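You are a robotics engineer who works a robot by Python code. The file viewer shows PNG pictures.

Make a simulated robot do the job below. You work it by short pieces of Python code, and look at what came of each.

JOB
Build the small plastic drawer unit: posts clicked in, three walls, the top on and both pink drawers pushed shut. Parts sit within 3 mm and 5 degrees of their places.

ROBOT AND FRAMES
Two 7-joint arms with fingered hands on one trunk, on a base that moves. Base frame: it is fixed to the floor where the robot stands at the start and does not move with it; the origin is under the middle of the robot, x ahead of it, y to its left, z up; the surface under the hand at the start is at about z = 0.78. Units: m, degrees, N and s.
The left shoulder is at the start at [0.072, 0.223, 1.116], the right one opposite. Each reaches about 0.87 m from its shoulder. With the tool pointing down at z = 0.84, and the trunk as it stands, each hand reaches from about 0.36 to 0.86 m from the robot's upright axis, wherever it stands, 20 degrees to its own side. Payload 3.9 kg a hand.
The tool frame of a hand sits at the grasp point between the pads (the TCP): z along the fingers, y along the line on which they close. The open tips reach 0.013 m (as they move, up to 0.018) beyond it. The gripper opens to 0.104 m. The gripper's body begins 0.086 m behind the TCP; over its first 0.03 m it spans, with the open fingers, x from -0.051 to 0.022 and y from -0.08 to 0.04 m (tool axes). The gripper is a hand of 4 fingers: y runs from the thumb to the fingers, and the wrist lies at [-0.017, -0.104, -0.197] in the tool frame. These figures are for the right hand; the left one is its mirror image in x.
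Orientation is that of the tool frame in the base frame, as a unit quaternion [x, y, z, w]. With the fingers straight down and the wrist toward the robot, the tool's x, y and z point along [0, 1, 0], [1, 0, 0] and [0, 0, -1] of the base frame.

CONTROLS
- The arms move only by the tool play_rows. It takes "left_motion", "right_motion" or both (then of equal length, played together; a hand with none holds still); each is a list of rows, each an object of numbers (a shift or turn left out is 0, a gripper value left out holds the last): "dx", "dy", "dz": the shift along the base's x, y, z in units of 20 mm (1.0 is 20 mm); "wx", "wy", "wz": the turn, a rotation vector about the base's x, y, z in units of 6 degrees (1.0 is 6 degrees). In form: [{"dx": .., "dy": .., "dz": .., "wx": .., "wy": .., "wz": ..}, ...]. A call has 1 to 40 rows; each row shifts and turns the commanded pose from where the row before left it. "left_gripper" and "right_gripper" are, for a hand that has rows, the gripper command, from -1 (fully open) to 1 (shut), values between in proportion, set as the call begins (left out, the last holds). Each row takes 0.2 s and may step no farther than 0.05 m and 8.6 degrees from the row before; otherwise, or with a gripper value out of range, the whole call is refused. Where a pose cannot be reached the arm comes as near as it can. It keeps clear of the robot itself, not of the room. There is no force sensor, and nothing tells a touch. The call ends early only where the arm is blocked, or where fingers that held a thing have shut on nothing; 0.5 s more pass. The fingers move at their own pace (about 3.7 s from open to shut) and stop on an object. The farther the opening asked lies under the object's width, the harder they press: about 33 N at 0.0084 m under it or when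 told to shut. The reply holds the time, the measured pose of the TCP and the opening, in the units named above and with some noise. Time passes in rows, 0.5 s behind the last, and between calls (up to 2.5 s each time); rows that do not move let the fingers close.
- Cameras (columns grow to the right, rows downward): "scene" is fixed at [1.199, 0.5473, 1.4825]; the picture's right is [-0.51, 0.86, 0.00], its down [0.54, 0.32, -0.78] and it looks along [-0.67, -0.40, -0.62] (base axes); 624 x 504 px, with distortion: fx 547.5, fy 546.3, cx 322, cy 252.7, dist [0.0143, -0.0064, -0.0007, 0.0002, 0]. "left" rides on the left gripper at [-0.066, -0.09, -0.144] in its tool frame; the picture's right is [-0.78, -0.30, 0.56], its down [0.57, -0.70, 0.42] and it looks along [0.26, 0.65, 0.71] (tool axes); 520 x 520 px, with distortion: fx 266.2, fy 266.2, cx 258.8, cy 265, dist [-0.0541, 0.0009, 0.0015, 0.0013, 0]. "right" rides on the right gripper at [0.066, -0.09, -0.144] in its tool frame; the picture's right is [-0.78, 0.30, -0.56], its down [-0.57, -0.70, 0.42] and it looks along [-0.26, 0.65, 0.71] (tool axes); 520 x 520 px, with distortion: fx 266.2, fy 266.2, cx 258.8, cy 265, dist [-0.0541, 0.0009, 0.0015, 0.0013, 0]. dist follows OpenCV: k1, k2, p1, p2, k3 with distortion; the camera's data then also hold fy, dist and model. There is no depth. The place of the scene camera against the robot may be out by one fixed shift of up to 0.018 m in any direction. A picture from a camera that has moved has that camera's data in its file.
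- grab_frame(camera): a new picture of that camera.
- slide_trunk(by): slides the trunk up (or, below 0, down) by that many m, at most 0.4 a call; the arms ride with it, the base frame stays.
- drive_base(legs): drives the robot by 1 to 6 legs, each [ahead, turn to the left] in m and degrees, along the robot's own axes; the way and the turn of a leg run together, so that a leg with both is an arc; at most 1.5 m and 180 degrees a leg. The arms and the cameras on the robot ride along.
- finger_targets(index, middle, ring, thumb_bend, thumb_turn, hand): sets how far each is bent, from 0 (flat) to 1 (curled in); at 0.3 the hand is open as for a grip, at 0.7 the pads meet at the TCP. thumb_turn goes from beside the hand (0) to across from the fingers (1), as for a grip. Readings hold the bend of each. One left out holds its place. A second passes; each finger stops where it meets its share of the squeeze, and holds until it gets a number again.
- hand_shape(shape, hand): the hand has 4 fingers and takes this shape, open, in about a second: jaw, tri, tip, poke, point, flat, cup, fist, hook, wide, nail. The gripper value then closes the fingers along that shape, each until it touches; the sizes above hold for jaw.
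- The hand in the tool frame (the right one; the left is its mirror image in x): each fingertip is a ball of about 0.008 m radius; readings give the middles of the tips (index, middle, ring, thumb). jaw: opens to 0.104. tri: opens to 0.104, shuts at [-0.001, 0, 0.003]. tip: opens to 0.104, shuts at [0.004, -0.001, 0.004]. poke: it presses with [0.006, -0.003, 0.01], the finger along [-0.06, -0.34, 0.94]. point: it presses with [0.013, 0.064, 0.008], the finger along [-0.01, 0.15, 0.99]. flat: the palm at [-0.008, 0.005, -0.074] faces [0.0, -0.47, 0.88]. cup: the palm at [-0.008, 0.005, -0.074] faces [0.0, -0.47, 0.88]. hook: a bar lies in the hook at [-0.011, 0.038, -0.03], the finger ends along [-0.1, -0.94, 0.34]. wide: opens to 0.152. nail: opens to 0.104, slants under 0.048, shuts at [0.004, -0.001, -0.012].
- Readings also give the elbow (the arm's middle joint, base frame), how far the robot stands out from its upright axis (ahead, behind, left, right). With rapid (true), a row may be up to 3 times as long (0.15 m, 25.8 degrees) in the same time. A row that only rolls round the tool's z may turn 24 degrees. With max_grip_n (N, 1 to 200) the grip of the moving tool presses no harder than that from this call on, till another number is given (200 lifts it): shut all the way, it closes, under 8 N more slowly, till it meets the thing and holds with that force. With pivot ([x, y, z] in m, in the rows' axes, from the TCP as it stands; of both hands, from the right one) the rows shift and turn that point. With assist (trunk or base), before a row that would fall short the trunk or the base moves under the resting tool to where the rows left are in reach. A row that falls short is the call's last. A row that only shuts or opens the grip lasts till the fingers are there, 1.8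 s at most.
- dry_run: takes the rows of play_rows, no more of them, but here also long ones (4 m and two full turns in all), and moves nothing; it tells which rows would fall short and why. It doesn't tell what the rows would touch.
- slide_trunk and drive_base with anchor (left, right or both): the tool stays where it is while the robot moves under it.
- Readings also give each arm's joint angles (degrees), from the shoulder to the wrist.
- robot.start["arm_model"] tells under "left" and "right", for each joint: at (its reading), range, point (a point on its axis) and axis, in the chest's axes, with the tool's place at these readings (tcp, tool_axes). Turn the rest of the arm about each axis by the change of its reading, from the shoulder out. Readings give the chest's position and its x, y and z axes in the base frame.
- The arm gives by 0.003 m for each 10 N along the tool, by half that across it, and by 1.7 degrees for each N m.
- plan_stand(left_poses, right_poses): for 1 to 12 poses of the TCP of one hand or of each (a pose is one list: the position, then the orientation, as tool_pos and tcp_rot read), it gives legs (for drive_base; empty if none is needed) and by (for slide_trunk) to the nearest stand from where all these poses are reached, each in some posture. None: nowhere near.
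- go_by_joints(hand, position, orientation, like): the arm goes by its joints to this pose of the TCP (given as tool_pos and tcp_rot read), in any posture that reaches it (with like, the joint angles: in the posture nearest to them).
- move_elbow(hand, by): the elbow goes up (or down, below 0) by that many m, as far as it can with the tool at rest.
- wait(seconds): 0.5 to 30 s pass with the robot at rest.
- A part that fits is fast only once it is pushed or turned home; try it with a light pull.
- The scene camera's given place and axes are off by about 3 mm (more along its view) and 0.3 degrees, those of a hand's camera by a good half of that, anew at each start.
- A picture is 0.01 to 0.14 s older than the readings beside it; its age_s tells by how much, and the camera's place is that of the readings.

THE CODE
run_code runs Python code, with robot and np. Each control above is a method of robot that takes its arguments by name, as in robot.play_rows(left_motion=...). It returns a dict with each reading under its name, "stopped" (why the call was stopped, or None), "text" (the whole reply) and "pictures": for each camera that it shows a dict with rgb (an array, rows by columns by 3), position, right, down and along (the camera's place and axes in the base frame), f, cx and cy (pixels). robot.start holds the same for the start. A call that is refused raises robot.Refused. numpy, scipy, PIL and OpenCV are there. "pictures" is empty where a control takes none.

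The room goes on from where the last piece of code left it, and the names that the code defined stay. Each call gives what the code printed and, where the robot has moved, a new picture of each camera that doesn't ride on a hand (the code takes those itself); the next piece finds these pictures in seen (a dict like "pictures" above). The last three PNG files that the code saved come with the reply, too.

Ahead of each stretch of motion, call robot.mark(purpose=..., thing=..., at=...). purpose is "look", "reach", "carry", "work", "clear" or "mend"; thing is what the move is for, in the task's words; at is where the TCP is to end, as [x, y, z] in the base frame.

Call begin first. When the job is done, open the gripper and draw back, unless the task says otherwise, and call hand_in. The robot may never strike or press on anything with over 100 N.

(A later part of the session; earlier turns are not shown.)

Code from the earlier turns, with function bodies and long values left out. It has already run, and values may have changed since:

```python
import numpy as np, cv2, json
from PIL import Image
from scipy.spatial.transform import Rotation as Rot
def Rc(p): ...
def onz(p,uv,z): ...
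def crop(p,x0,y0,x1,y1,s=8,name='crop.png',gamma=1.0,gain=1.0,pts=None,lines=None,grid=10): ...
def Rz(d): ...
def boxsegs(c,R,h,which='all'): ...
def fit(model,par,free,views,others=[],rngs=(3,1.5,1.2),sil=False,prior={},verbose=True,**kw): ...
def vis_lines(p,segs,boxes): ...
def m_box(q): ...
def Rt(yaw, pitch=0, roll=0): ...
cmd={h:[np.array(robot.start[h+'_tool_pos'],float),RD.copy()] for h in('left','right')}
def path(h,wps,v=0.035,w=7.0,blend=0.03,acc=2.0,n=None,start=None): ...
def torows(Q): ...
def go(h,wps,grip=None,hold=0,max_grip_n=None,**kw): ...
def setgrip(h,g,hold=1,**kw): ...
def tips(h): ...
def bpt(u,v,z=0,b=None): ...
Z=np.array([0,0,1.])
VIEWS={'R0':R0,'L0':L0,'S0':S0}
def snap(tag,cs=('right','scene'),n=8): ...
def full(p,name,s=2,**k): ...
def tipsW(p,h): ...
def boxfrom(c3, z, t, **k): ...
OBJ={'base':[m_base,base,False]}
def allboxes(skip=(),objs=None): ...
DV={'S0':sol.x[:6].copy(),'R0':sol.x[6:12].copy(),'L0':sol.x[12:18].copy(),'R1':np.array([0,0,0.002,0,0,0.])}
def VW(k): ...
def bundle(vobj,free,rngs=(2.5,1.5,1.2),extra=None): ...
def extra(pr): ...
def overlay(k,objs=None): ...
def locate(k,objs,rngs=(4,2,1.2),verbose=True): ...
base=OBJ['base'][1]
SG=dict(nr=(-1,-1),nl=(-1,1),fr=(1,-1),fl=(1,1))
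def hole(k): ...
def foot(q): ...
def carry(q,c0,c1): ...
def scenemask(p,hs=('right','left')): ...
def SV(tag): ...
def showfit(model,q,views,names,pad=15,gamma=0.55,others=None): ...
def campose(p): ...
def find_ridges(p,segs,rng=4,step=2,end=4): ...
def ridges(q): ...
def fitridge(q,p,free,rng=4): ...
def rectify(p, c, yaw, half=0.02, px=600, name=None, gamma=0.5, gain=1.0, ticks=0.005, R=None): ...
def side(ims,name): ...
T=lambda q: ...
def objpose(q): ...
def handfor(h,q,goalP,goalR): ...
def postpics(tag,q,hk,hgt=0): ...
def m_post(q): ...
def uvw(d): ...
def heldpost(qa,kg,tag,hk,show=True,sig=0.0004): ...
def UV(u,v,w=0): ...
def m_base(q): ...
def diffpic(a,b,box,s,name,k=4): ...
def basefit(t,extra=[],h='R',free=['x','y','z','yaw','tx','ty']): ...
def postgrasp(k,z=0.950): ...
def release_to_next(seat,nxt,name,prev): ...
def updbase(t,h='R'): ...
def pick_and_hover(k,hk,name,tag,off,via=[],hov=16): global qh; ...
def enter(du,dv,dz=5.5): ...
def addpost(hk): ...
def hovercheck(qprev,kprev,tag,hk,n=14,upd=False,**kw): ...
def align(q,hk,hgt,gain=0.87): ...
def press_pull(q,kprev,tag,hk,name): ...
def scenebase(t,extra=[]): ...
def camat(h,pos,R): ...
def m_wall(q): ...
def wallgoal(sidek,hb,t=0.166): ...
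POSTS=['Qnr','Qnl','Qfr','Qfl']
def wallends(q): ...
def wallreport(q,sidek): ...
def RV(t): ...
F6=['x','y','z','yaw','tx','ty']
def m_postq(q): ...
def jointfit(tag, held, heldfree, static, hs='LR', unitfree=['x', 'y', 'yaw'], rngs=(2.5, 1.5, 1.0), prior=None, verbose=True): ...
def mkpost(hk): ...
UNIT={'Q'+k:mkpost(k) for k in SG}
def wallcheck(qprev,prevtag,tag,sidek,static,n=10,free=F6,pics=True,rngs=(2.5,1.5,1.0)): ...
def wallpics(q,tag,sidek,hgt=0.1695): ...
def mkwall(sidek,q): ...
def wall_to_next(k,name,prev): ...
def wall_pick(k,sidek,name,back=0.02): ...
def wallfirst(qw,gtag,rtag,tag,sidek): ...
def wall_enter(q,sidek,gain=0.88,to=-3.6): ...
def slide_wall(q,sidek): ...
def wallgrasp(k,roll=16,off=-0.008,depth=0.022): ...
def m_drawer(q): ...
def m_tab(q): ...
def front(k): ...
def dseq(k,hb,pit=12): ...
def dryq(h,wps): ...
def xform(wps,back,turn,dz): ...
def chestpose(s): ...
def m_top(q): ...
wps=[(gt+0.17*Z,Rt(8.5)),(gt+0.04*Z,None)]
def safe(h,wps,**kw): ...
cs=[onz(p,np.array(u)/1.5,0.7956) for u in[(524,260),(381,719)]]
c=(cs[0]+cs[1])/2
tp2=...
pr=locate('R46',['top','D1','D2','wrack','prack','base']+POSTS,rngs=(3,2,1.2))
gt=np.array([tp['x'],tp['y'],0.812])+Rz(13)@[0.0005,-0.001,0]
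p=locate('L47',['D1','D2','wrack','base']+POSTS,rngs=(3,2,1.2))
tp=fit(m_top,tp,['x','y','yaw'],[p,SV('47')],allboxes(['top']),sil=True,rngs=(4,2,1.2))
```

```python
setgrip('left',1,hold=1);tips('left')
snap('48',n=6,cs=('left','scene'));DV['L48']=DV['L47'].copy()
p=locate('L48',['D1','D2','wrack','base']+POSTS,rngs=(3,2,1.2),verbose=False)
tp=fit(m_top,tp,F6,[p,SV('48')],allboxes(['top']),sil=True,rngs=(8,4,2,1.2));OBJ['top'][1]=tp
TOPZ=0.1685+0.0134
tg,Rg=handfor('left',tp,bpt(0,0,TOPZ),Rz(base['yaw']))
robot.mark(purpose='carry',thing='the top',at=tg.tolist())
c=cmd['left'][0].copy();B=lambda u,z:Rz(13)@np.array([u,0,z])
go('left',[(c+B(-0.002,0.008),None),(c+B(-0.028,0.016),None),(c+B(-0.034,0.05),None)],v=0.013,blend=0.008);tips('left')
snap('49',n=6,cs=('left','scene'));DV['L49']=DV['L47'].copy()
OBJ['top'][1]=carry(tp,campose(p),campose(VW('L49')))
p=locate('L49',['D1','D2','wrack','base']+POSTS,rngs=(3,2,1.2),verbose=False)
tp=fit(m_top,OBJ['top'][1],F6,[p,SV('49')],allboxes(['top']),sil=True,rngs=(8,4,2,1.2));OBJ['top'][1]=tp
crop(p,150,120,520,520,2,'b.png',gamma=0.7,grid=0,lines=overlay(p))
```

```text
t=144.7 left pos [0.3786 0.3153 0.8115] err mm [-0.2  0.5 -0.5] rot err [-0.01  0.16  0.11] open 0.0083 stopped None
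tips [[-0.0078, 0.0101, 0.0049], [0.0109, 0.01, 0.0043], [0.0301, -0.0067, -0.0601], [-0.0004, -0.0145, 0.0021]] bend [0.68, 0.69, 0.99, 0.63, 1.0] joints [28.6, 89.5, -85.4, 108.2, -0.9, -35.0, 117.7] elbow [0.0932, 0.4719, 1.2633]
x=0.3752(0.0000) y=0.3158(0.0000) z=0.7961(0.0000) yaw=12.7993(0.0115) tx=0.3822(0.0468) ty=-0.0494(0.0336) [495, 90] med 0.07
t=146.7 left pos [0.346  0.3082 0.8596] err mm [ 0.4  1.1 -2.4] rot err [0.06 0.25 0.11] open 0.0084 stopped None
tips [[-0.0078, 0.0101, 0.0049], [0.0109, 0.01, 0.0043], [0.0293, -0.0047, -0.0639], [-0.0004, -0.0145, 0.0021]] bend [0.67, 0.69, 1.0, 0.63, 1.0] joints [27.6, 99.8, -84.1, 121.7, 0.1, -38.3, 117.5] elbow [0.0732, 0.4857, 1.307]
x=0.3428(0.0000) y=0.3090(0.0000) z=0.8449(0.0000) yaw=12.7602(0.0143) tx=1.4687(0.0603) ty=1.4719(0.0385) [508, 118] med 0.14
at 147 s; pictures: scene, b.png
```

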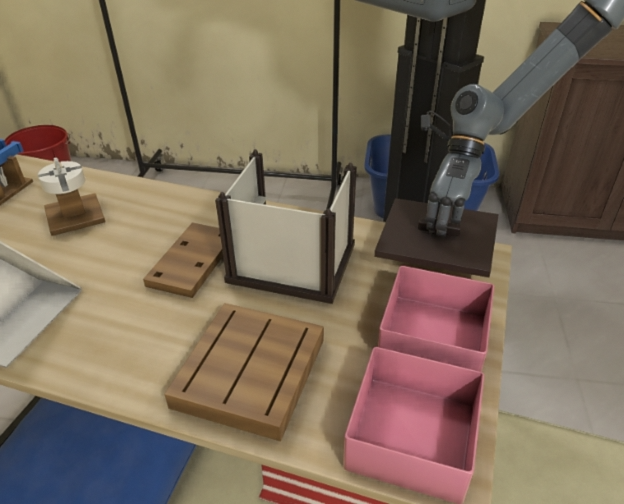

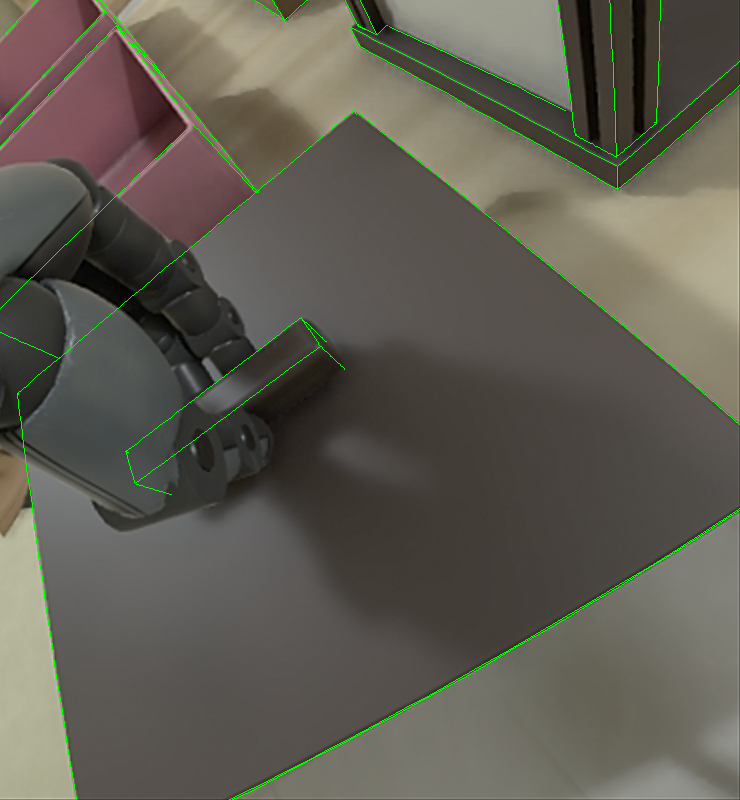

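```python
tg,Rg=handfor('left',tp,bpt(0,0,TOPZ),Rz(base['yaw']));c=cmd['left'][0].copy()
wps=[([c[0]+0.015,c[1],tg[2]+0.05],Rg),(tg+0.045*Z,None),(tg+0.019*Z,None)]
safe('left',wps);go('left',wps,v=0.028,blend=0.03,acc=3.5);tips('left')
OBJ.pop('top');ST=['wrack','prack','D1','D2']
def topreport(q):
    P_,R=objpose(q);o={}
    for k,(sx,sy) in SG.items(): o[k]=uvw(P_+R@[sx*base['hd']/2,sy*base['hw']/2,-q['t']]-(hole(k)+0.1685*Z)).tolist()
    print('socket - post top (u,v,h)',o,'yaw',round(q['yaw']-base['yaw'],2));return np.array(list(o.values()))
def heldcheck(model,qprev,prevtag,tag,rprev=None,n=12,free=F6,rngs=(2.5,1.5,1.0),dv=None,pre=(3,1.5)):
    snap(tag,n=n,cs=('left','scene','right'));rprev='R'+(rprev or prevtag)
    DV['R'+tag]=np.r_[VW(rprev)['position']-VIEWS['R'+tag]['position'],Rot.from_matrix(Rc(VW(rprev)).T@Rc(VIEWS['R'+tag])).as_rotvec()]
    DV['L'+tag]=DV['L'+prevtag].copy() if dv is None else np.array(dv)
    OBJ['held']=[model,carry(qprev,campose(VW('L'+prevtag)),campose(VW('L'+tag))),True]
    p=locate('L'+tag,ST+['base']+list(UNIT),verbose=False,rngs=pre);OBJ.pop('held')
    q0=carry(qprev,campose(VW('L'+prevtag)),campose(p))
    return jointfit(tag,[model,q0],free,ST,rngs=rngs,prior=dict(x=.003,y=.003,z=.002))
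def toppics(q,tag,lines=True):
    sg,b=m_top(q);sg=sg+sum([OBJ[o][0](OBJ[o][1])[0] for o in POSTS],[])
    L=lambda k:vis_lines(VW(k+tag),sg,b+allboxes()) if lines else None
    side([crop(VW('S'+tag),205,125,365,240,5,None,gamma=0.6,grid=0,lines=L('S')),crop(VW('R'+tag),125,80,265,195,5,None,gamma=0.6,grid=0,lines=L('R'))],'a.png')
t50=heldcheck(m_top,tp,'49','50',rprev='46',dv=[0.001,0.002,-0.004,0,0,0.004],pre=(4,2,1.2),rngs=(3,2,1.2,1.0));topreport(t50);toppics(t50,'50')
full(VW('L50'),'b.png',s=2,gamma=0.7,grid=0,lines=vis_lines(VW('L50'),m_top(t50)[0]+sum([OBJ[o][0](OBJ[o][1])[0] for o in ST],[]),m_top(t50)[1]+allboxes()))
```

```text
t=151.9 left pos [0.5105 0.0788 1.019 ] err mm [1.2 1.7 1.9] rot err [ 0.17 -0.12 -0.17] open 0.008 stopped None
tips [[-0.0078, 0.0101, 0.0049], [0.0109, 0.01, 0.0043], [0.0302, -0.0041, -0.0644], [-0.0004, -0.0145, 0.0021]] bend [0.67, 0.69, 1.0, 0.63, 1.0] joints [58.0, 65.5, -68.5, 108.0, 40.0, -73.8, 89.6] elbow [0.2076, 0.3742, 1.2428]
unit {'x': 0.5071, 'y': 0.0785, 'yaw': 15.2717} held {'x': 0.5086, 'y': 0.0805, 'z': 1.0026, 'yaw': 14.7006, 'tx': 0.1219, 'ty': -0.0365}
  L50 [ 4.45  2.7  -4.04 -0.07  0.26  0.1 ] {'base': (195, 0.05), 'Qnr': (25, 0.47), 'Qnl': (81, 0.33), 'held': (500, 0.14)}
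  R50 [ 2.86 -3.47  7.21 -0.14  0.39  0.16] {'base': (123, 0.23), 'Qnr': (43, 0.26), 'Qnl': (55, 0.15), 'Qfr': (24, 0.21), 'Uright': (26, 0.24), 'Uback': (24, 0.12), 'Uleft': (24, 0.07), 'held': (107, 0.12)}
  S50  {'base': (112, 0.14), 'Qnr': (3, 0.0), 'Qnl': (40, 0.12), 'Qfr': (38, 0.16), 'Qfl': (57, 0.2), 'Uright': (6, 0.74), 'Uback': (90, 0.26), 'Uleft': (19, 0.08), 'held': (145, 0.13)}
socket - post top (u,v,h) {'nr': [1.06, 2.29, 21.47], 'nl': [2.88, 2.28, 21.82], 'fr': [1.05, 0.76, 21.65], 'fl': [2.88, 0.75, 21.99]} yaw -0.57
at 152 s; pictures: scene, a.png, b.png
```

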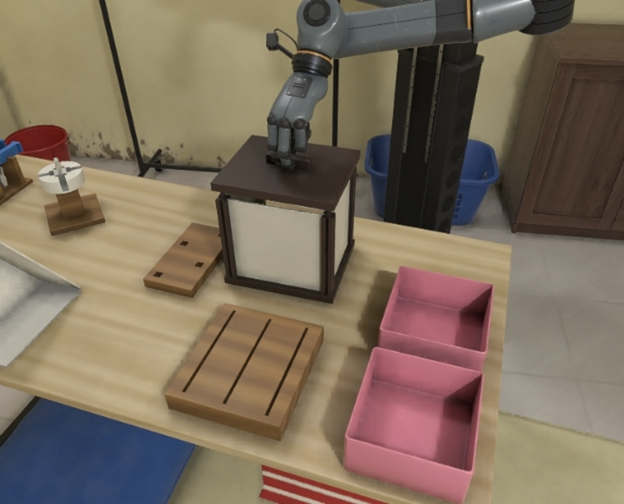

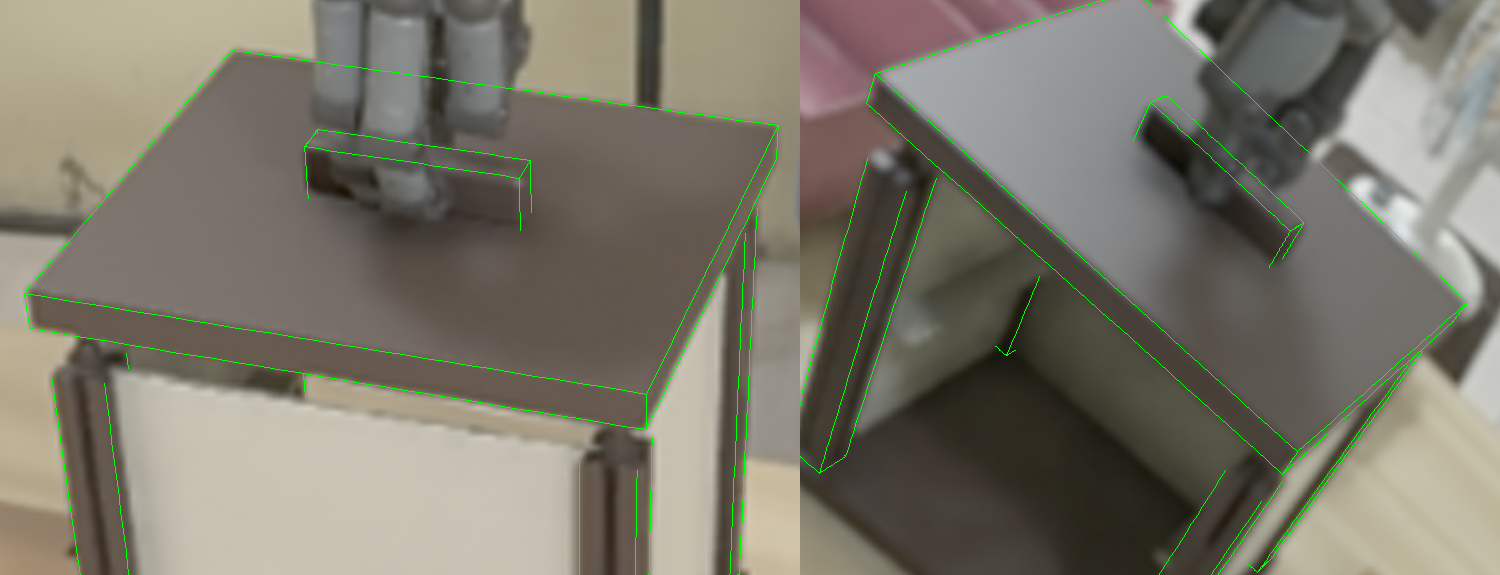

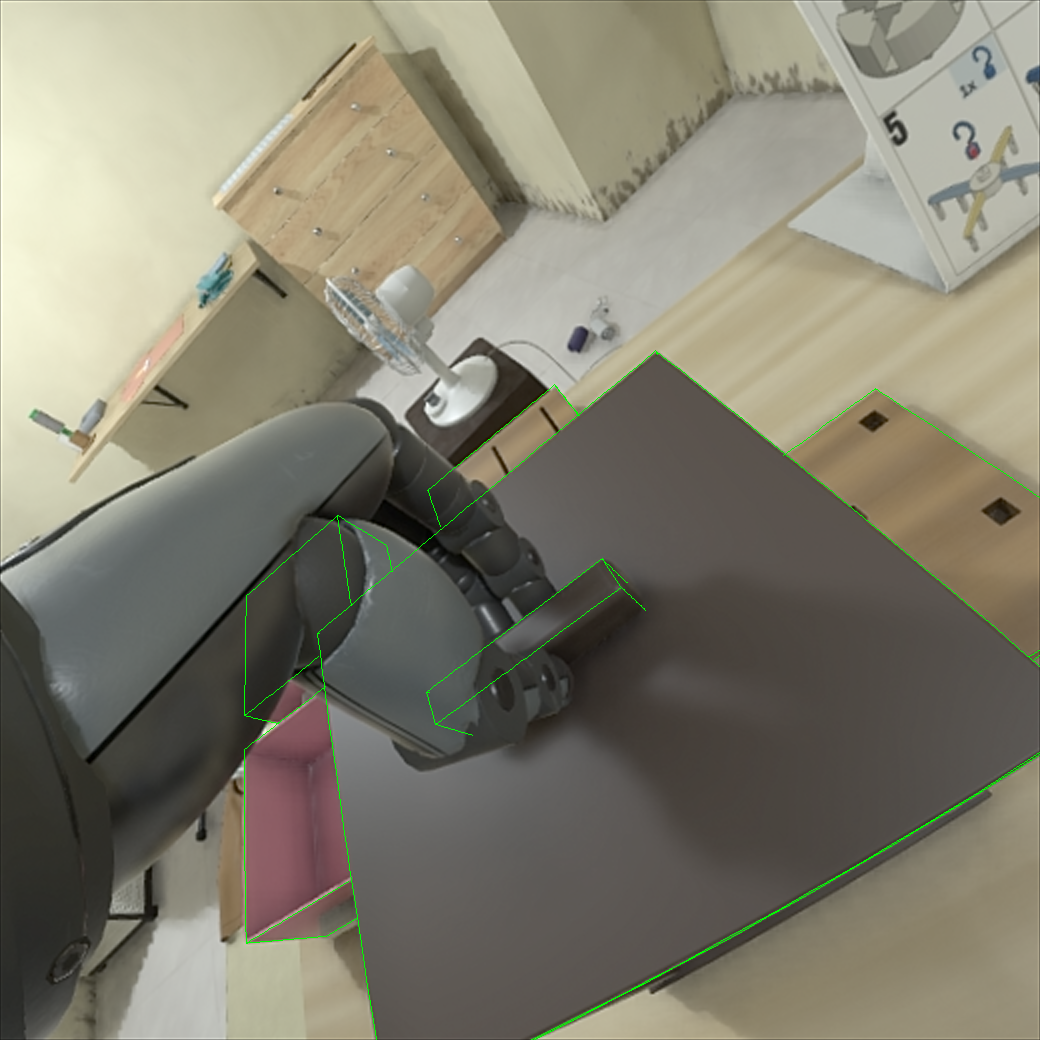

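```python
t50b=jointfit('50',[m_top,t50],F6,ST,hs='L',verbose=False,rngs=(1.5,1));topreport(t50b)
tm={k:(0.5*(t50[k]+t50b[k]) if k in F6 else t50[k]) for k in t50}
s,R=handfor('left',tm,bpt(0,0,TOPZ+0.0145),Rz(base['yaw']))
go('left',[(s,R)],n=4)
t51=heldcheck(m_top,tm,'50','51',rprev='46');topreport(t51)
t51b=jointfit('51',[m_top,t51],F6,ST,hs='L',verbose=False,rngs=(1.5,1));topreport(t51b);toppics(t51b,'51')
```

```text
socket - post top (u,v,h) {'nr': [1.21, 2.48, 21.84], 'nl': [3.09, 2.47, 22.08], 'fr': [1.21, 0.91, 21.76], 'fl': [3.08, 0.9, 22.0]} yaw -0.59
t=153.3 left pos [0.5092 0.0779 1.0109] err mm [1.4 2.9 1.1] rot err [ 0.24  0.05 -0.33] open 0.008 stopped None
unit {'x': 0.5072, 'y': 0.0786, 'yaw': 15.2847} held {'x': 0.5056, 'y': 0.0791, 'z': 0.9948, 'yaw': 15.2469, 'tx': 0.061, 'ty': -0.0737}
  L51 [ 4.59  1.77 -3.57 -0.07  0.51  0.21] {'base': (196, 0.09), 'held': (454, 0.1)}
  R51 [ 3.04 -3.44  6.65 -0.13  0.37  0.18] {'base': (122, 0.21), 'Qnr': (44, 0.23), 'Qnl': (54, 0.18), 'Qfr': (24, 0.23), 'Uright': (24, 0.23), 'Uback': (23, 0.09), 'Uleft': (20, 0.04), 'held': (108, 0.12)}
  S51  {'base': (114, 0.17), 'Qnr': (2, 0.1), 'Qnl': (40, 0.13), 'Qfr': (39, 0.12), 'Qfl': (56, 0.22), 'Uright': (4, 0.32), 'Uback': (90, 0.31), 'Uleft': (18, 0.07), 'held': (141, 0.15)}
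socket - post top (u,v,h) {'nr': [-1.47, 1.02, 13.79], 'nl': [-1.35, 1.02, 13.92], 'fr': [-1.47, 0.92, 14.02], 'fl': [-1.35, 0.92, 14.15]} yaw -0.04
socket - post top (u,v,h) {'nr': [-0.93, 1.18, 14.2], 'nl': [-0.85, 1.18, 14.29], 'fr': [-0.93, 1.12, 14.18], 'fl': [-0.85, 1.12, 14.27]} yaw -0.02
at 153 s; pictures: scene, a.png
```

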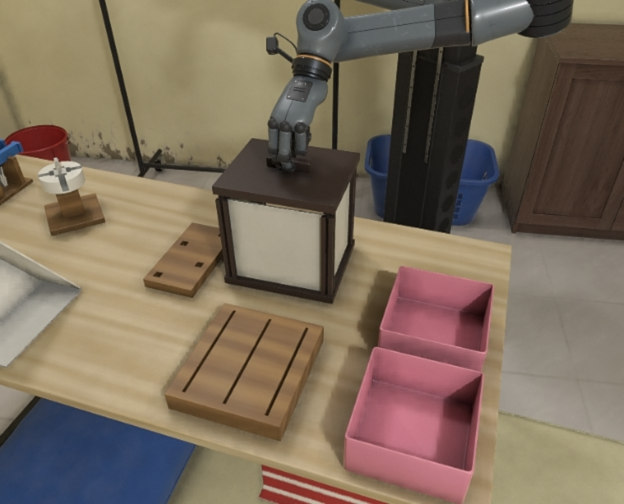

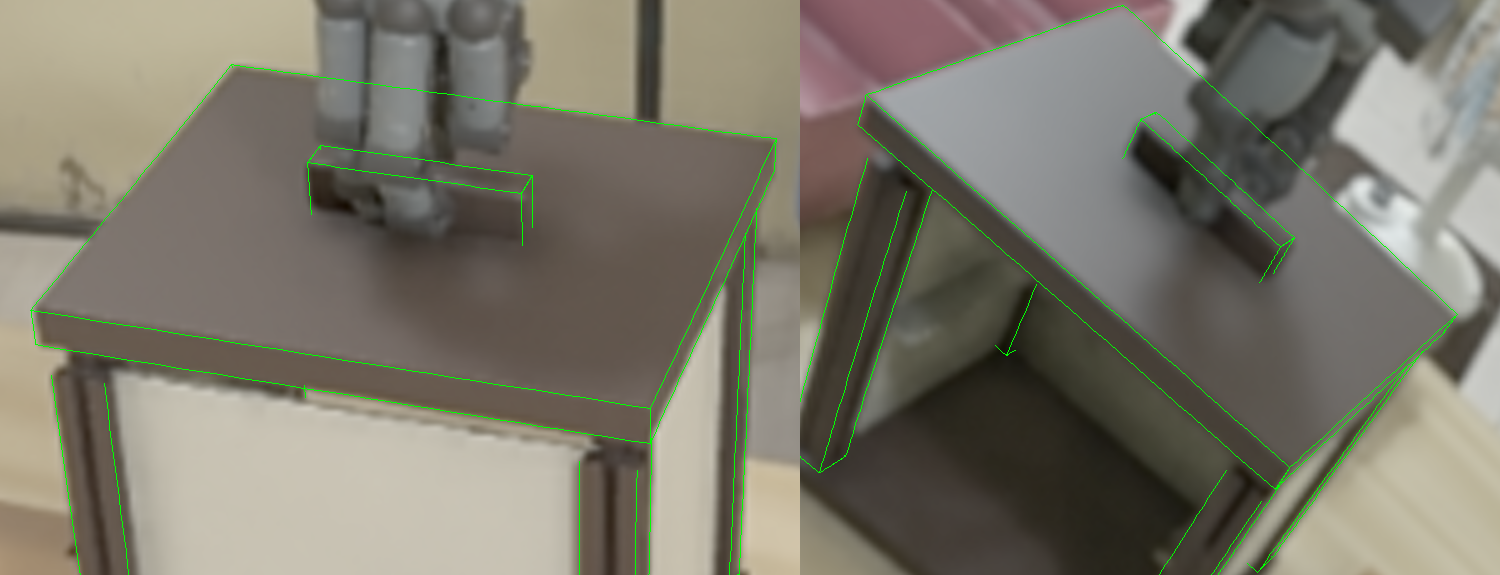

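```python
c=cmd['left'][0].copy()
go('left',[(c+UV(1.1,-1.0,-1),None),(c+UV(1.1,-1.0,-8),None)],n=5,blend=0.001)
t52=heldcheck(m_top,t51b,'51','52',rprev='46');e=topreport(t52);toppics(t52,'52',False)
```

```text
t=154.6 left pos [0.51   0.076  1.0022] err mm [0.9 1.6 0.4] rot err [ 0.26 -0.11 -0.32] open 0.0079 stopped None
unit {'x': 0.5068, 'y': 0.0783, 'yaw': 15.284} held {'x': 0.5065, 'y': 0.0779, 'z': 0.9857, 'yaw': 15.341, 'tx': -0.9075, 'ty': -0.4233}
  L52 [ 5.36  1.6  -3.75 -0.07  0.55  0.18] {'base': (200, 0.05), 'held': (441, 0.09)}
  R52 [-0.36 -4.54  1.56  0.05 -0.04  0.13] {'base': (120, 0.15), 'Qnr': (42, 0.18), 'Qnl': (53, 0.22), 'Qfr': (24, 0.31), 'Uright': (25, 0.22), 'Uback': (21, 0.1), 'Uleft': (17, 0.11), 'held': (92, 0.15)}
  S52  {'base': (111, 0.09), 'Qnl': (39, 0.13), 'Qfr': (36, 0.17), 'Qfl': (64, 0.3), 'Uback': (43, 0.09), 'Uleft': (17, 0.05), 'held': (150, 0.16)}
socket - post top (u,v,h) {'nr': [-0.3, -0.68, 6.22], 'nl': [-0.47, -0.71, 3.06], 'fr': [-0.3, -0.53, 6.67], 'fl': [-0.48, -0.55, 3.51]} yaw 0.06
at 155 s; pictures: scene, a.png
```

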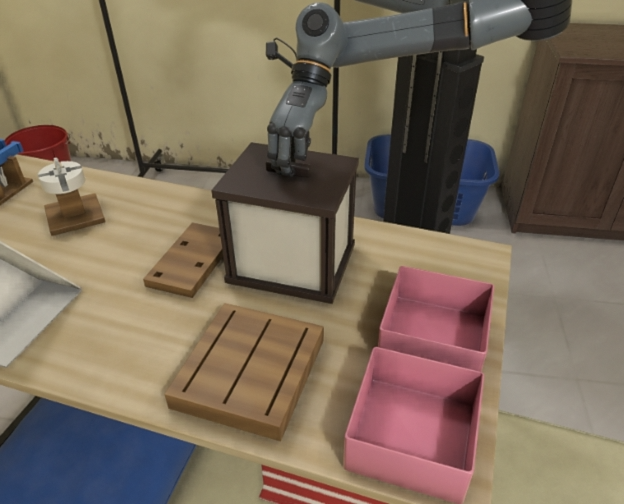

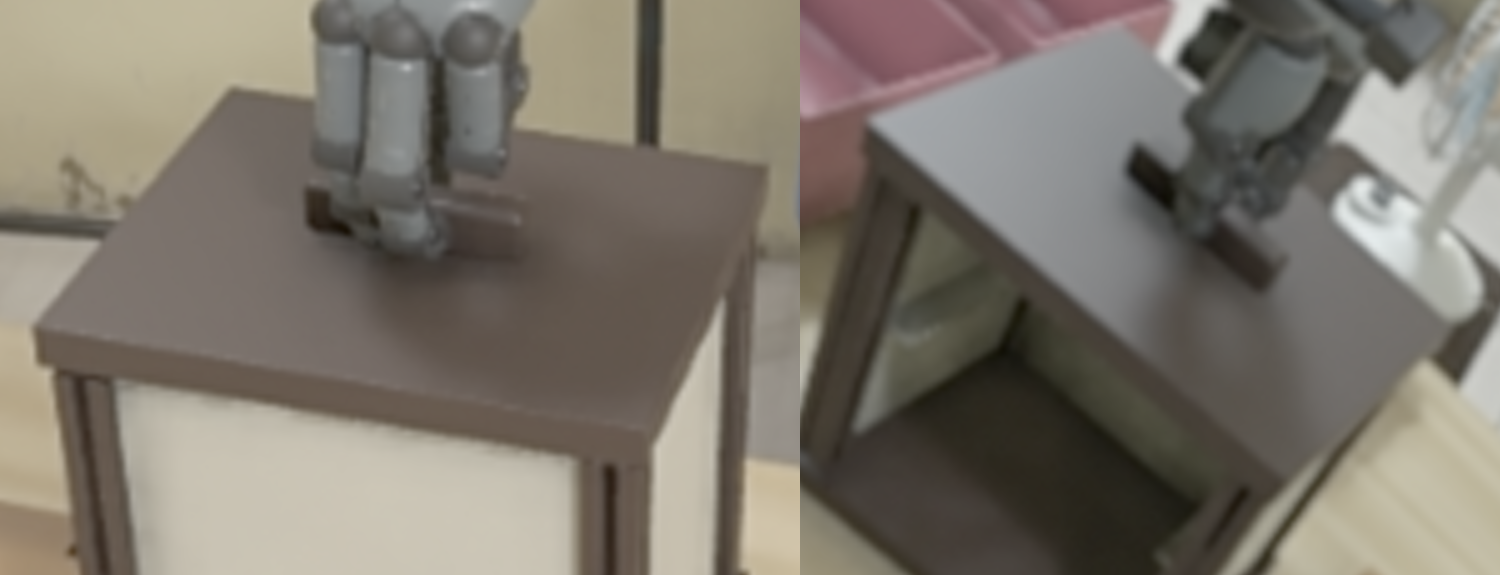

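```python
c=cmd['left'][0].copy();seat=c+UV(0.2,0.6,-4.8)
robot.mark(purpose='work',thing='the top',at=seat.tolist())
go('left',[(seat,None),(seat+UV(0.3,0.5,-8),None)],n=6,blend=0.001);tips('left')
t53=heldcheck(m_top,t52,'52','53',rprev='46',rngs=(3,2,1.2,1));e=topreport(t53);toppics(t53,'53',False)
```

```text
t=156.0 left pos [0.51   0.0751 0.9998] err mm [ 0.7 -0.5 10.8] rot err [-0.2  -0.47 -0.08] open 0.0079 stopped None
tips [[-0.0078, 0.0101, 0.0049], [0.0109, 0.01, 0.0043], [0.0302, -0.0041, -0.0644], [-0.0004, -0.0145, 0.0021]] bend [0.68, 0.69, 1.0, 0.63, 1.0] joints [56.3, 63.6, -69.1, 106.1, 37.4, -72.8, 91.4] elbow [0.2093, 0.3695, 1.2327]
unit {'x': 0.5068, 'y': 0.0783, 'yaw': 15.292} held {'x': 0.507, 'y': 0.0778, 'z': 0.9837, 'yaw': 15.3767, 'tx': -0.3068, 'ty': 0.2537}
  L53 [ 5.56  2.05 -3.32 -0.13  0.71  0.27] {'base': (202, 0.05), 'held': (445, 0.15)}
  R53 [-0.38 -4.13  3.   -0.07  0.02  0.15] {'base': (120, 0.15), 'Qnr': (39, 0.19), 'Qnl': (54, 0.21), 'Qfr': (23, 0.31), 'Uright': (23, 0.27), 'Uback': (21, 0.09), 'Uleft': (17, 0.05), 'held': (88, 0.16)}
  S53  {'base': (113, 0.09), 'Qnl': (39, 0.12), 'Qfr': (36, 0.19), 'Qfl': (63, 0.26), 'Uback': (43, 0.09), 'Uleft': (17, 0.06), 'held': (146, 0.14)}
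socket - post top (u,v,h) {'nr': [0.12, -0.71, 3.66], 'nl': [-0.16, -0.72, 2.93], 'fr': [0.11, -0.49, 2.79], 'fl': [-0.16, -0.49, 2.06]} yaw 0.08
at 156 s; pictures: scene, a.png
```

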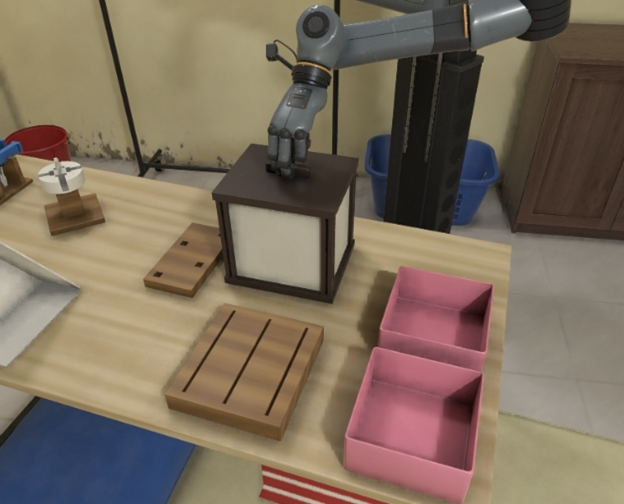

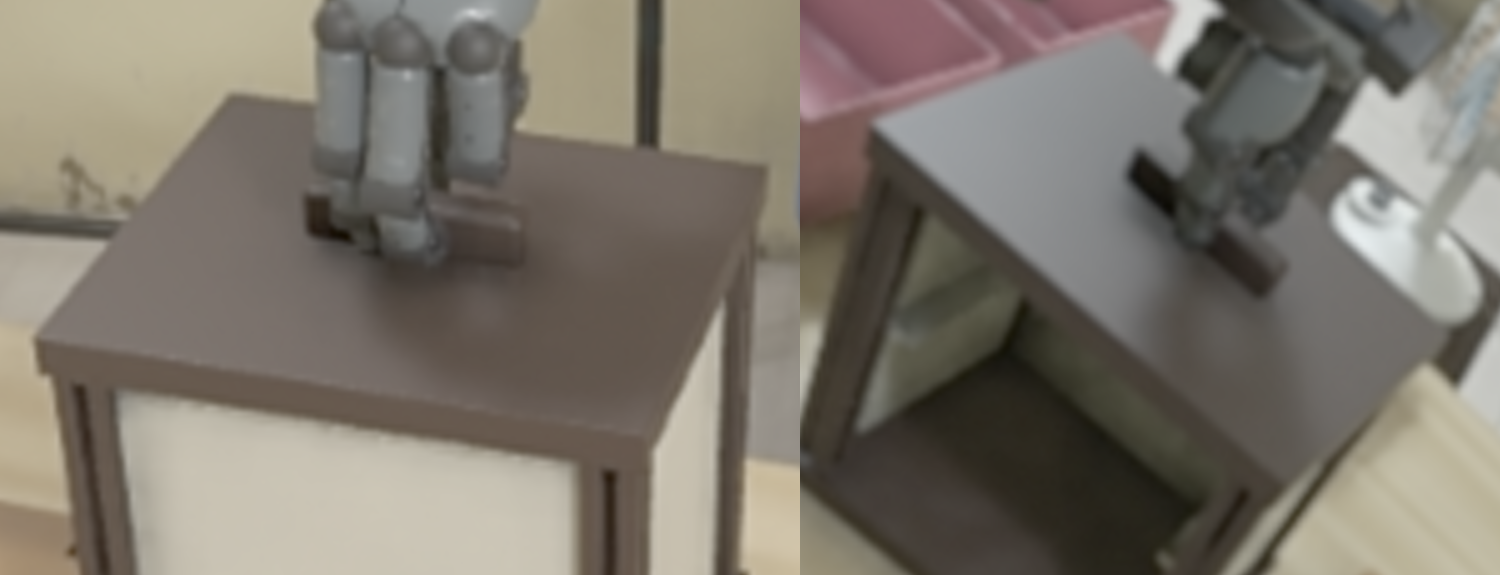

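```python
for t,q in(('50',t50),('51',t51b),('53',t53)):
    fit(m_top,q,['t','z'],[SV(t)],allboxes(),rngs=(1.5,1))
fit(m_top,{**tp,'x':0.352,'y':0.3333,'z':0.7956,'yaw':13.08,'tx':0,'ty':0},['t','z'],[VW('S0'),VW('R31'),VW('L0')],allboxes(),rngs=(1.5,1))
snap('53x',n=30,cs=('scene','right'));DV['R53x']=DV['R53']
Rb=Rz(base['yaw'])
def face(p,c,nrm,half,px,**k):
    R=np.c_[Z,np.cross(nrm,Z),nrm];return rectify(p,c,0,half=half,px=px,R=R,**k)
rows=[]
for tag in('46','53x'):
    rows.append([face(VW('S'+tag),hole(k)+0.1685*Z+Rb@[0.0097,0,0],Rb[:,0],0.02,330,gamma=0.8,gain=2) for k in('fr','fl')]+[face(VW('R'+tag),hole(k)+0.1685*Z-Rb@[0.0097,0,0],-Rb[:,0],0.02,330,gamma=0.8,gain=2) for k in('nl','nr')])
o=Image.new('RGB',(1320,660))
for j,r_ in enumerate(rows):
    for i,im in enumerate(r_):o.paste(im,(330*i,330*j))
o.save('a.png')
side([face(VW('L43'),hole('nl')+0.1685*Z+Rb@[0,0.0097,0],Rb[:,1],0.02,450,gamma=0.7,gain=1.3),face(VW('L43'),hole('nl')+Rb@[0,0.0097,0],Rb[:,1],0.02,450,gamma=0.7,gain=1.3),face(VW('R41'),hole('nr')+0.1685*Z-Rb@[0.0097,0,0],-Rb[:,0],0.02,450,gamma=0.8,gain=2)],'b.png')
```

```text
t=0.0140(0.0002) z=1.0030(0.0001) [205] med 0.19
t=0.0140(0.0002) z=0.9954(0.0001) [202] med 0.17
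t=0.0142(0.0002) z=0.9844(0.0002) [210] med 0.19
t=0.0143(0.0001) z=0.7959(0.0001) [152, 190, 248] med 0.1
at 156 s; pictures: a.png, b.png
```

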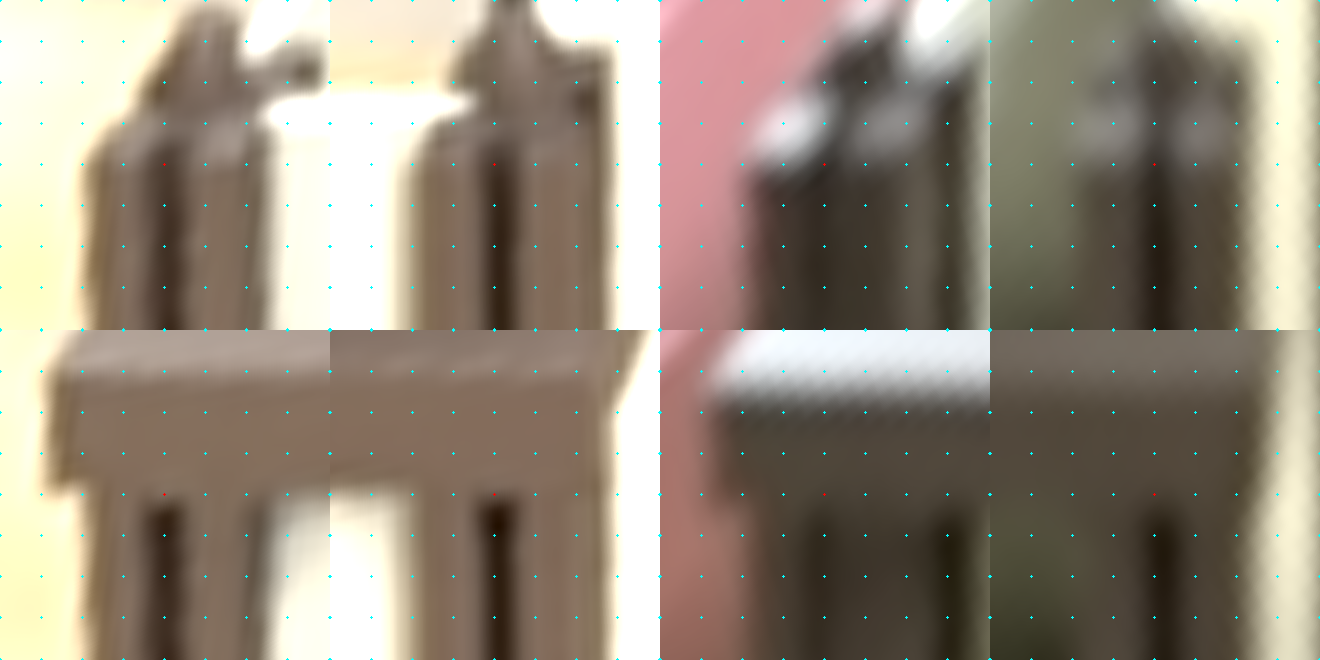

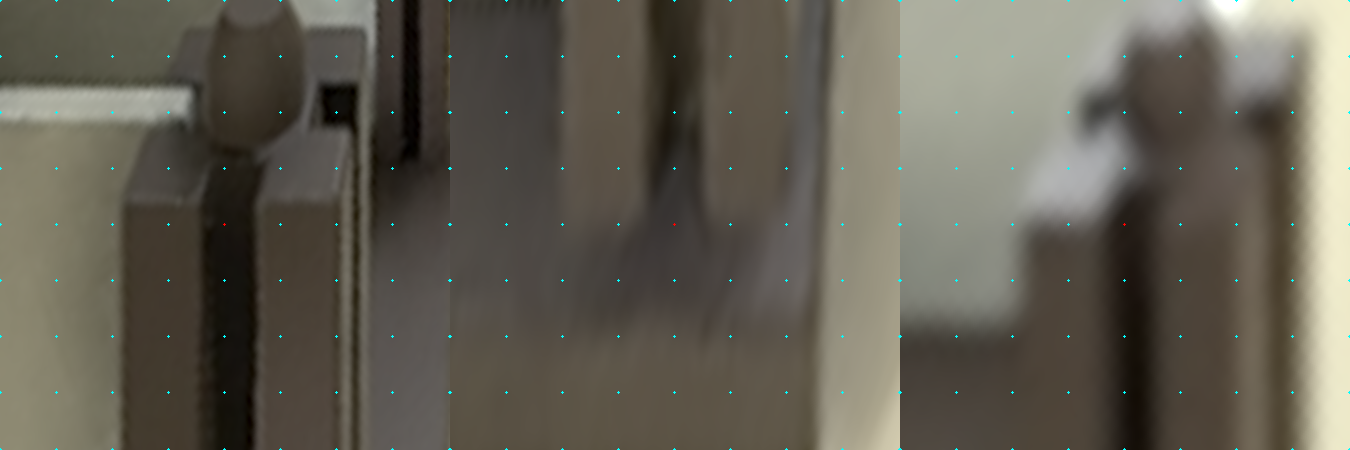

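```python
c=cmd['left'][0].copy()
go('left',[(c+UV(0,0.6,-5.5),None)],n=3);tips('left')
t53['t']=0.014
t54=heldcheck(m_top,t53,'53','54',rprev='53',rngs=(3,2,1.2,1),n=16);e=topreport(t54)
fit(m_top,t53,['t','z'],[SV('54')],allboxes(),rngs=(1.5,1))
side([diffpic('S53x','S54',(205,125,365,300),4,None),diffpic('R53x','R54',(105,80,265,255),4,None)],'a.png')
```

```text
t=156.8 left pos [0.5099 0.075  0.9995] err mm [ 0.8 -1.1 16. ] rot err [-0.28 -0.56  0.09] open 0.008 stopped None
tips [[-0.0078, 0.0101, 0.0049], [0.0106, 0.01, 0.0027], [0.0302, -0.0041, -0.0644], [-0.0004, -0.0145, 0.0021]] bend [0.68, 0.69, 1.0, 0.63, 1.0] joints [56.1, 63.4, -69.1, 105.9, 37.1, -72.6, 91.5] elbow [0.2078, 0.3679, 1.2304]
unit {'x': 0.5068, 'y': 0.0783, 'yaw': 15.2835} held {'x': 0.5067, 'y': 0.0777, 'z': 0.9838, 'yaw': 15.375, 'tx': -0.2574, 'ty': 0.1186}
  L54 [ 5.26  2.05 -3.55 -0.06  0.63  0.18] {'base': (203, 0.05), 'held': (446, 0.18)}
  R54 [ 0.88 -3.76  3.15  0.08  0.13  0.19] {'base': (116, 0.14), 'Qnr': (38, 0.25), 'Qnl': (52, 0.23), 'Qfr': (24, 0.32), 'Uright': (25, 0.35), 'Uback': (19, 0.08), 'Uleft': (17, 0.05), 'held': (95, 0.12)}
  S54  {'base': (113, 0.09), 'Qnl': (39, 0.11), 'Qfr': (37, 0.18), 'Qfl': (60, 0.25), 'Uback': (43, 0.08), 'Uleft': (17, 0.07), 'held': (148, 0.16)}
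socket - post top (u,v,h) {'nr': [-0.16, -0.74, 2.91], 'nl': [-0.46, -0.75, 2.21], 'fr': [-0.16, -0.5, 2.42], 'fl': [-0.46, -0.5, 1.73]} yaw 0.09
t=0.0142(0.0002) z=0.9844(0.0002) [210] med 0.19
at 157 s; pictures: scene, a.png
```

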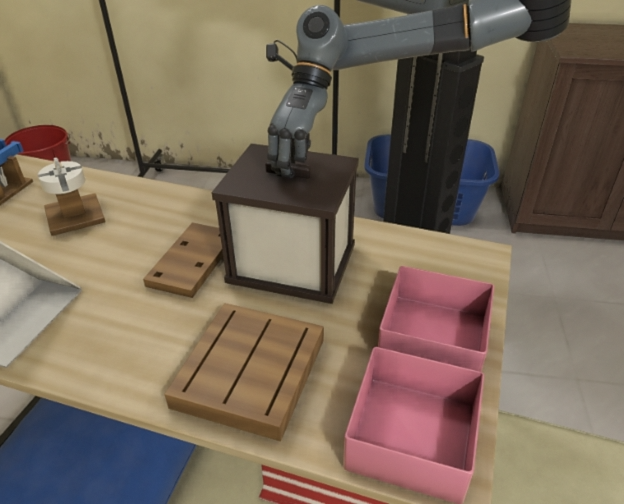

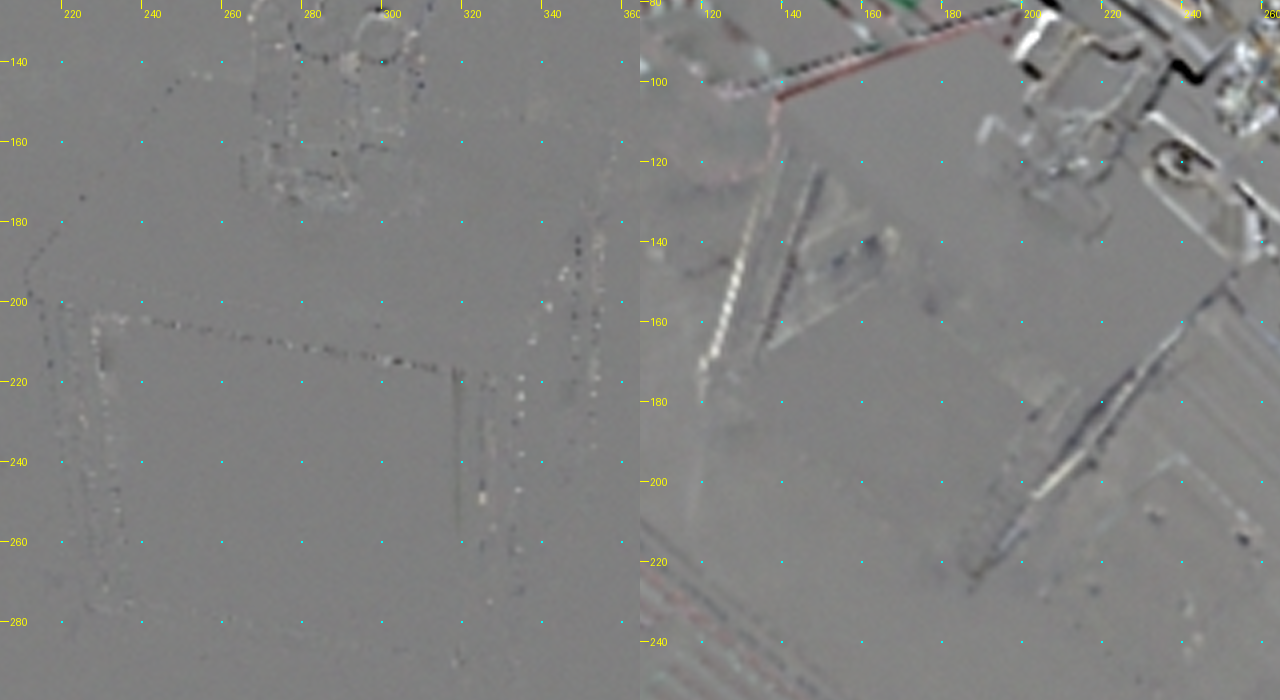

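```python
seat=np.array([seat[0],seat[1],0.9992])
go('left',[(seat+0.004*Z,None)],n=5);tips('left')
t55=heldcheck(m_top,t54,'54','55',rprev='53',rngs=(3,2,1.2,1),n=16);e=topreport(t55)
fit(m_top,t53,['t','z'],[SV('55')],allboxes(),rngs=(2.5,1.5,1))
side([diffpic('S53x','S55',(205,125,365,300),4,None),crop(VW('S55'),205,125,365,300,4,None,gamma=0.6,grid=0)],'a.png')
```

```text
t=158.1 left pos [0.51   0.0773 1.0036] err mm [0.9 2.3 0.4] rot err [-0.1   0.19  0.15] open 0.0076 stopped None
tips [[-0.0078, 0.0101, 0.0049], [0.0107, 0.0101, 0.0041], [0.0302, -0.0041, -0.0644], [-0.0004, -0.0145, 0.0021]] bend [0.67, 0.68, 1.0, 0.63, 1.0] joints [56.3, 64.1, -68.4, 106.9, 38.4, -73.6, 90.9] elbow [0.2092, 0.3757, 1.2346]
unit {'x': 0.507, 'y': 0.0784, 'yaw': 15.307} held {'x': 0.5065, 'y': 0.079, 'z': 0.9864, 'yaw': 15.4181, 'tx': -0.7927, 'ty': 0.2815}
  L55 [ 3.82  1.57 -4.17 -0.02  0.35  0.18] {'base': (200, 0.05), 'held': (458, 0.14)}
  R55 [-0.75 -2.17  2.76 -0.01 -0.02  0.22] {'base': (116, 0.14), 'Qnr': (38, 0.16), 'Qnl': (52, 0.18), 'Qfr': (25, 0.23), 'Uright': (26, 0.25), 'Uback': (21, 0.11), 'Uleft': (17, 0.04), 'held': (91, 0.15)}
  S55  {'base': (112, 0.1), 'Qnl': (39, 0.14), 'Qfr': (37, 0.12), 'Qfl': (71, 0.33), 'Uback': (43, 0.13), 'Uleft': (18, 0.06), 'held': (149, 0.14)}
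socket - post top (u,v,h) {'nr': [-0.24, 0.37, 6.66], 'nl': [-0.61, 0.35, 4.45], 'fr': [-0.25, 0.66, 5.37], 'fl': [-0.61, 0.64, 3.16]} yaw 0.11
t=0.0150(0.0002) z=0.9870(0.0001) [203] med 0.23
at 158 s; pictures: scene, a.png
```

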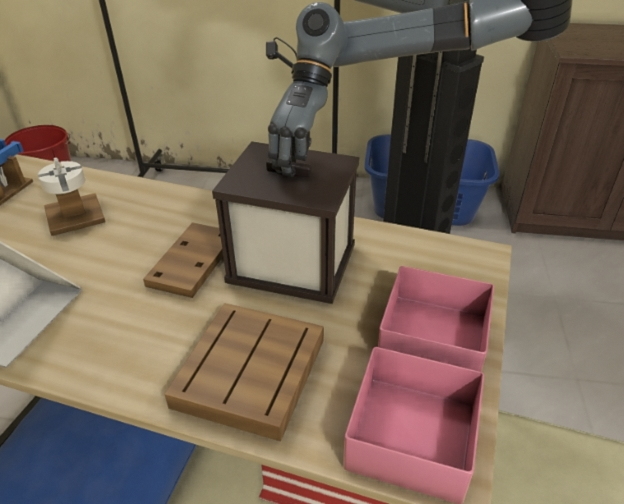

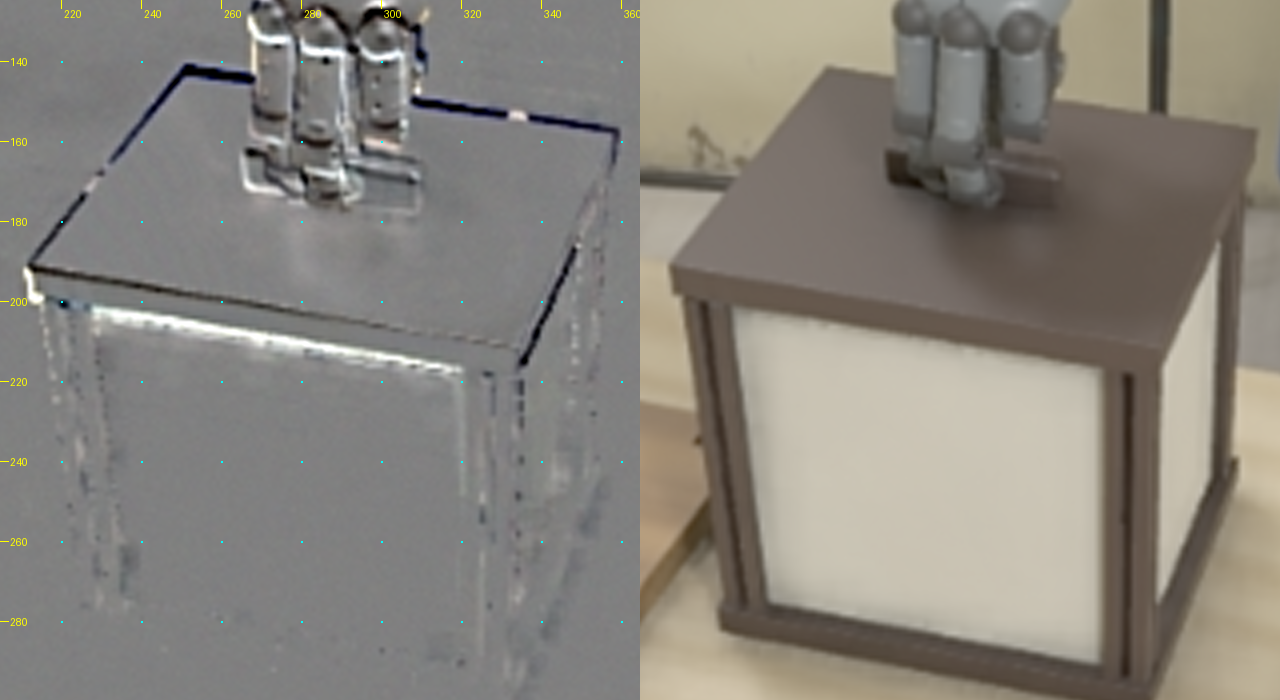

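```python
robot.mark(purpose='work',thing='the top',at=seat.tolist())
go('left',[(seat+UV(0,-0.3,15),None)],n=3)
t56=heldcheck(m_top,t55,'55','56',rprev='55',rngs=(3,2,1.2,1),n=16);e=topreport(t56)
def m_ptop(q):
    S_,B=m_post(q);return [s for s in S_[4:] if s[0][2]>0.9],B
for k in SG:
    qq=OBJ['Q'+k][1]
    for vs in (['S27'],['L31','L33','L36','L38','L41','L43'],['R27','R31','R41']):
        print(k,vs[0],end=' ')
        try: fit(m_ptop,qq,['z'],[VW(v) for v in vs if v!='S27' and v[1:] not in('27','31')] or [VW('S46')],allboxes(['Q'+k]),rngs=(3,1.5),end=0.5,step=1)
        except Exception as ex: print(ex)
toppics(t56,'56',False)
```

```text
t=159.2 left pos [0.5091 0.0757 1.0154] err mm [-0.1  1.   1.2] rot err [-0.1   0.19  0.15] open 0.0076 stopped None
unit {'x': 0.5071, 'y': 0.0785, 'yaw': 15.2811} held {'x': 0.5064, 'y': 0.079, 'z': 0.9977, 'yaw': 15.2664, 'tx': -0.0735, 'ty': 0.6313}
  L56 [ 3.07  2.34 -4.39  0.06  0.27  0.31] {'base': (194, 0.05), 'held': (445, 0.17)}
  R56 [-0.08 -1.94  4.97 -0.07  0.1   0.21] {'base': (122, 0.18), 'Qnr': (44, 0.24), 'Qnl': (56, 0.21), 'Qfr': (25, 0.23), 'Uright': (23, 0.12), 'Uback': (20, 0.12), 'Uleft': (21, 0.06), 'held': (109, 0.08)}
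  S56  {'base': (114, 0.15), 'Qnr': (2, 0.04), 'Qnl': (40, 0.13), 'Qfr': (38, 0.14), 'Qfl': (68, 0.26), 'Uright': (4, 0.42), 'Uback': (90, 0.26), 'Uleft': (17, 0.04), 'held': (144, 0.12)}
socket - post top (u,v,h) {'nr': [-0.75, 0.73, 16.91], 'nl': [-0.7, 0.73, 17.21], 'fr': [-0.76, 0.69, 15.22], 'fl': [-0.71, 0.69, 15.53]} yaw -0.01
nr S27 z=0.9684(0.0004) [12] med 0.14
nr L31 z=0.9683(0.0000) [76, 0, 0, 25, 26] med 0.23
nr R27 z=0.9678(0.0002) [22] med 0.19
nl S27 z=0.9687(0.0004) [13] med 0.17
nl L31 z=0.9695(0.0001) [0, 0, 0, 43, 58] med 0.18
nl R27 z=0.9684(0.0003) [21] med 0.19
fr S27 z=0.9682(0.0003) [15] med 0.09
fr L31 z=0.9683(0.0000) [40, 34, 78, 0, 0] med 0.17
fr R27 z=0.9683(0.0003) [13] med 0.24
fl S27 z=0.9684(0.0004) [13] med 0.23
fl L31 z=0.9686(0.0001) [0, 18, 37, 21, 39] med 0.29
fl R27 z=0.9694(0.0003) [12] med 0.31
at 159 s; pictures: scene, a.png
```

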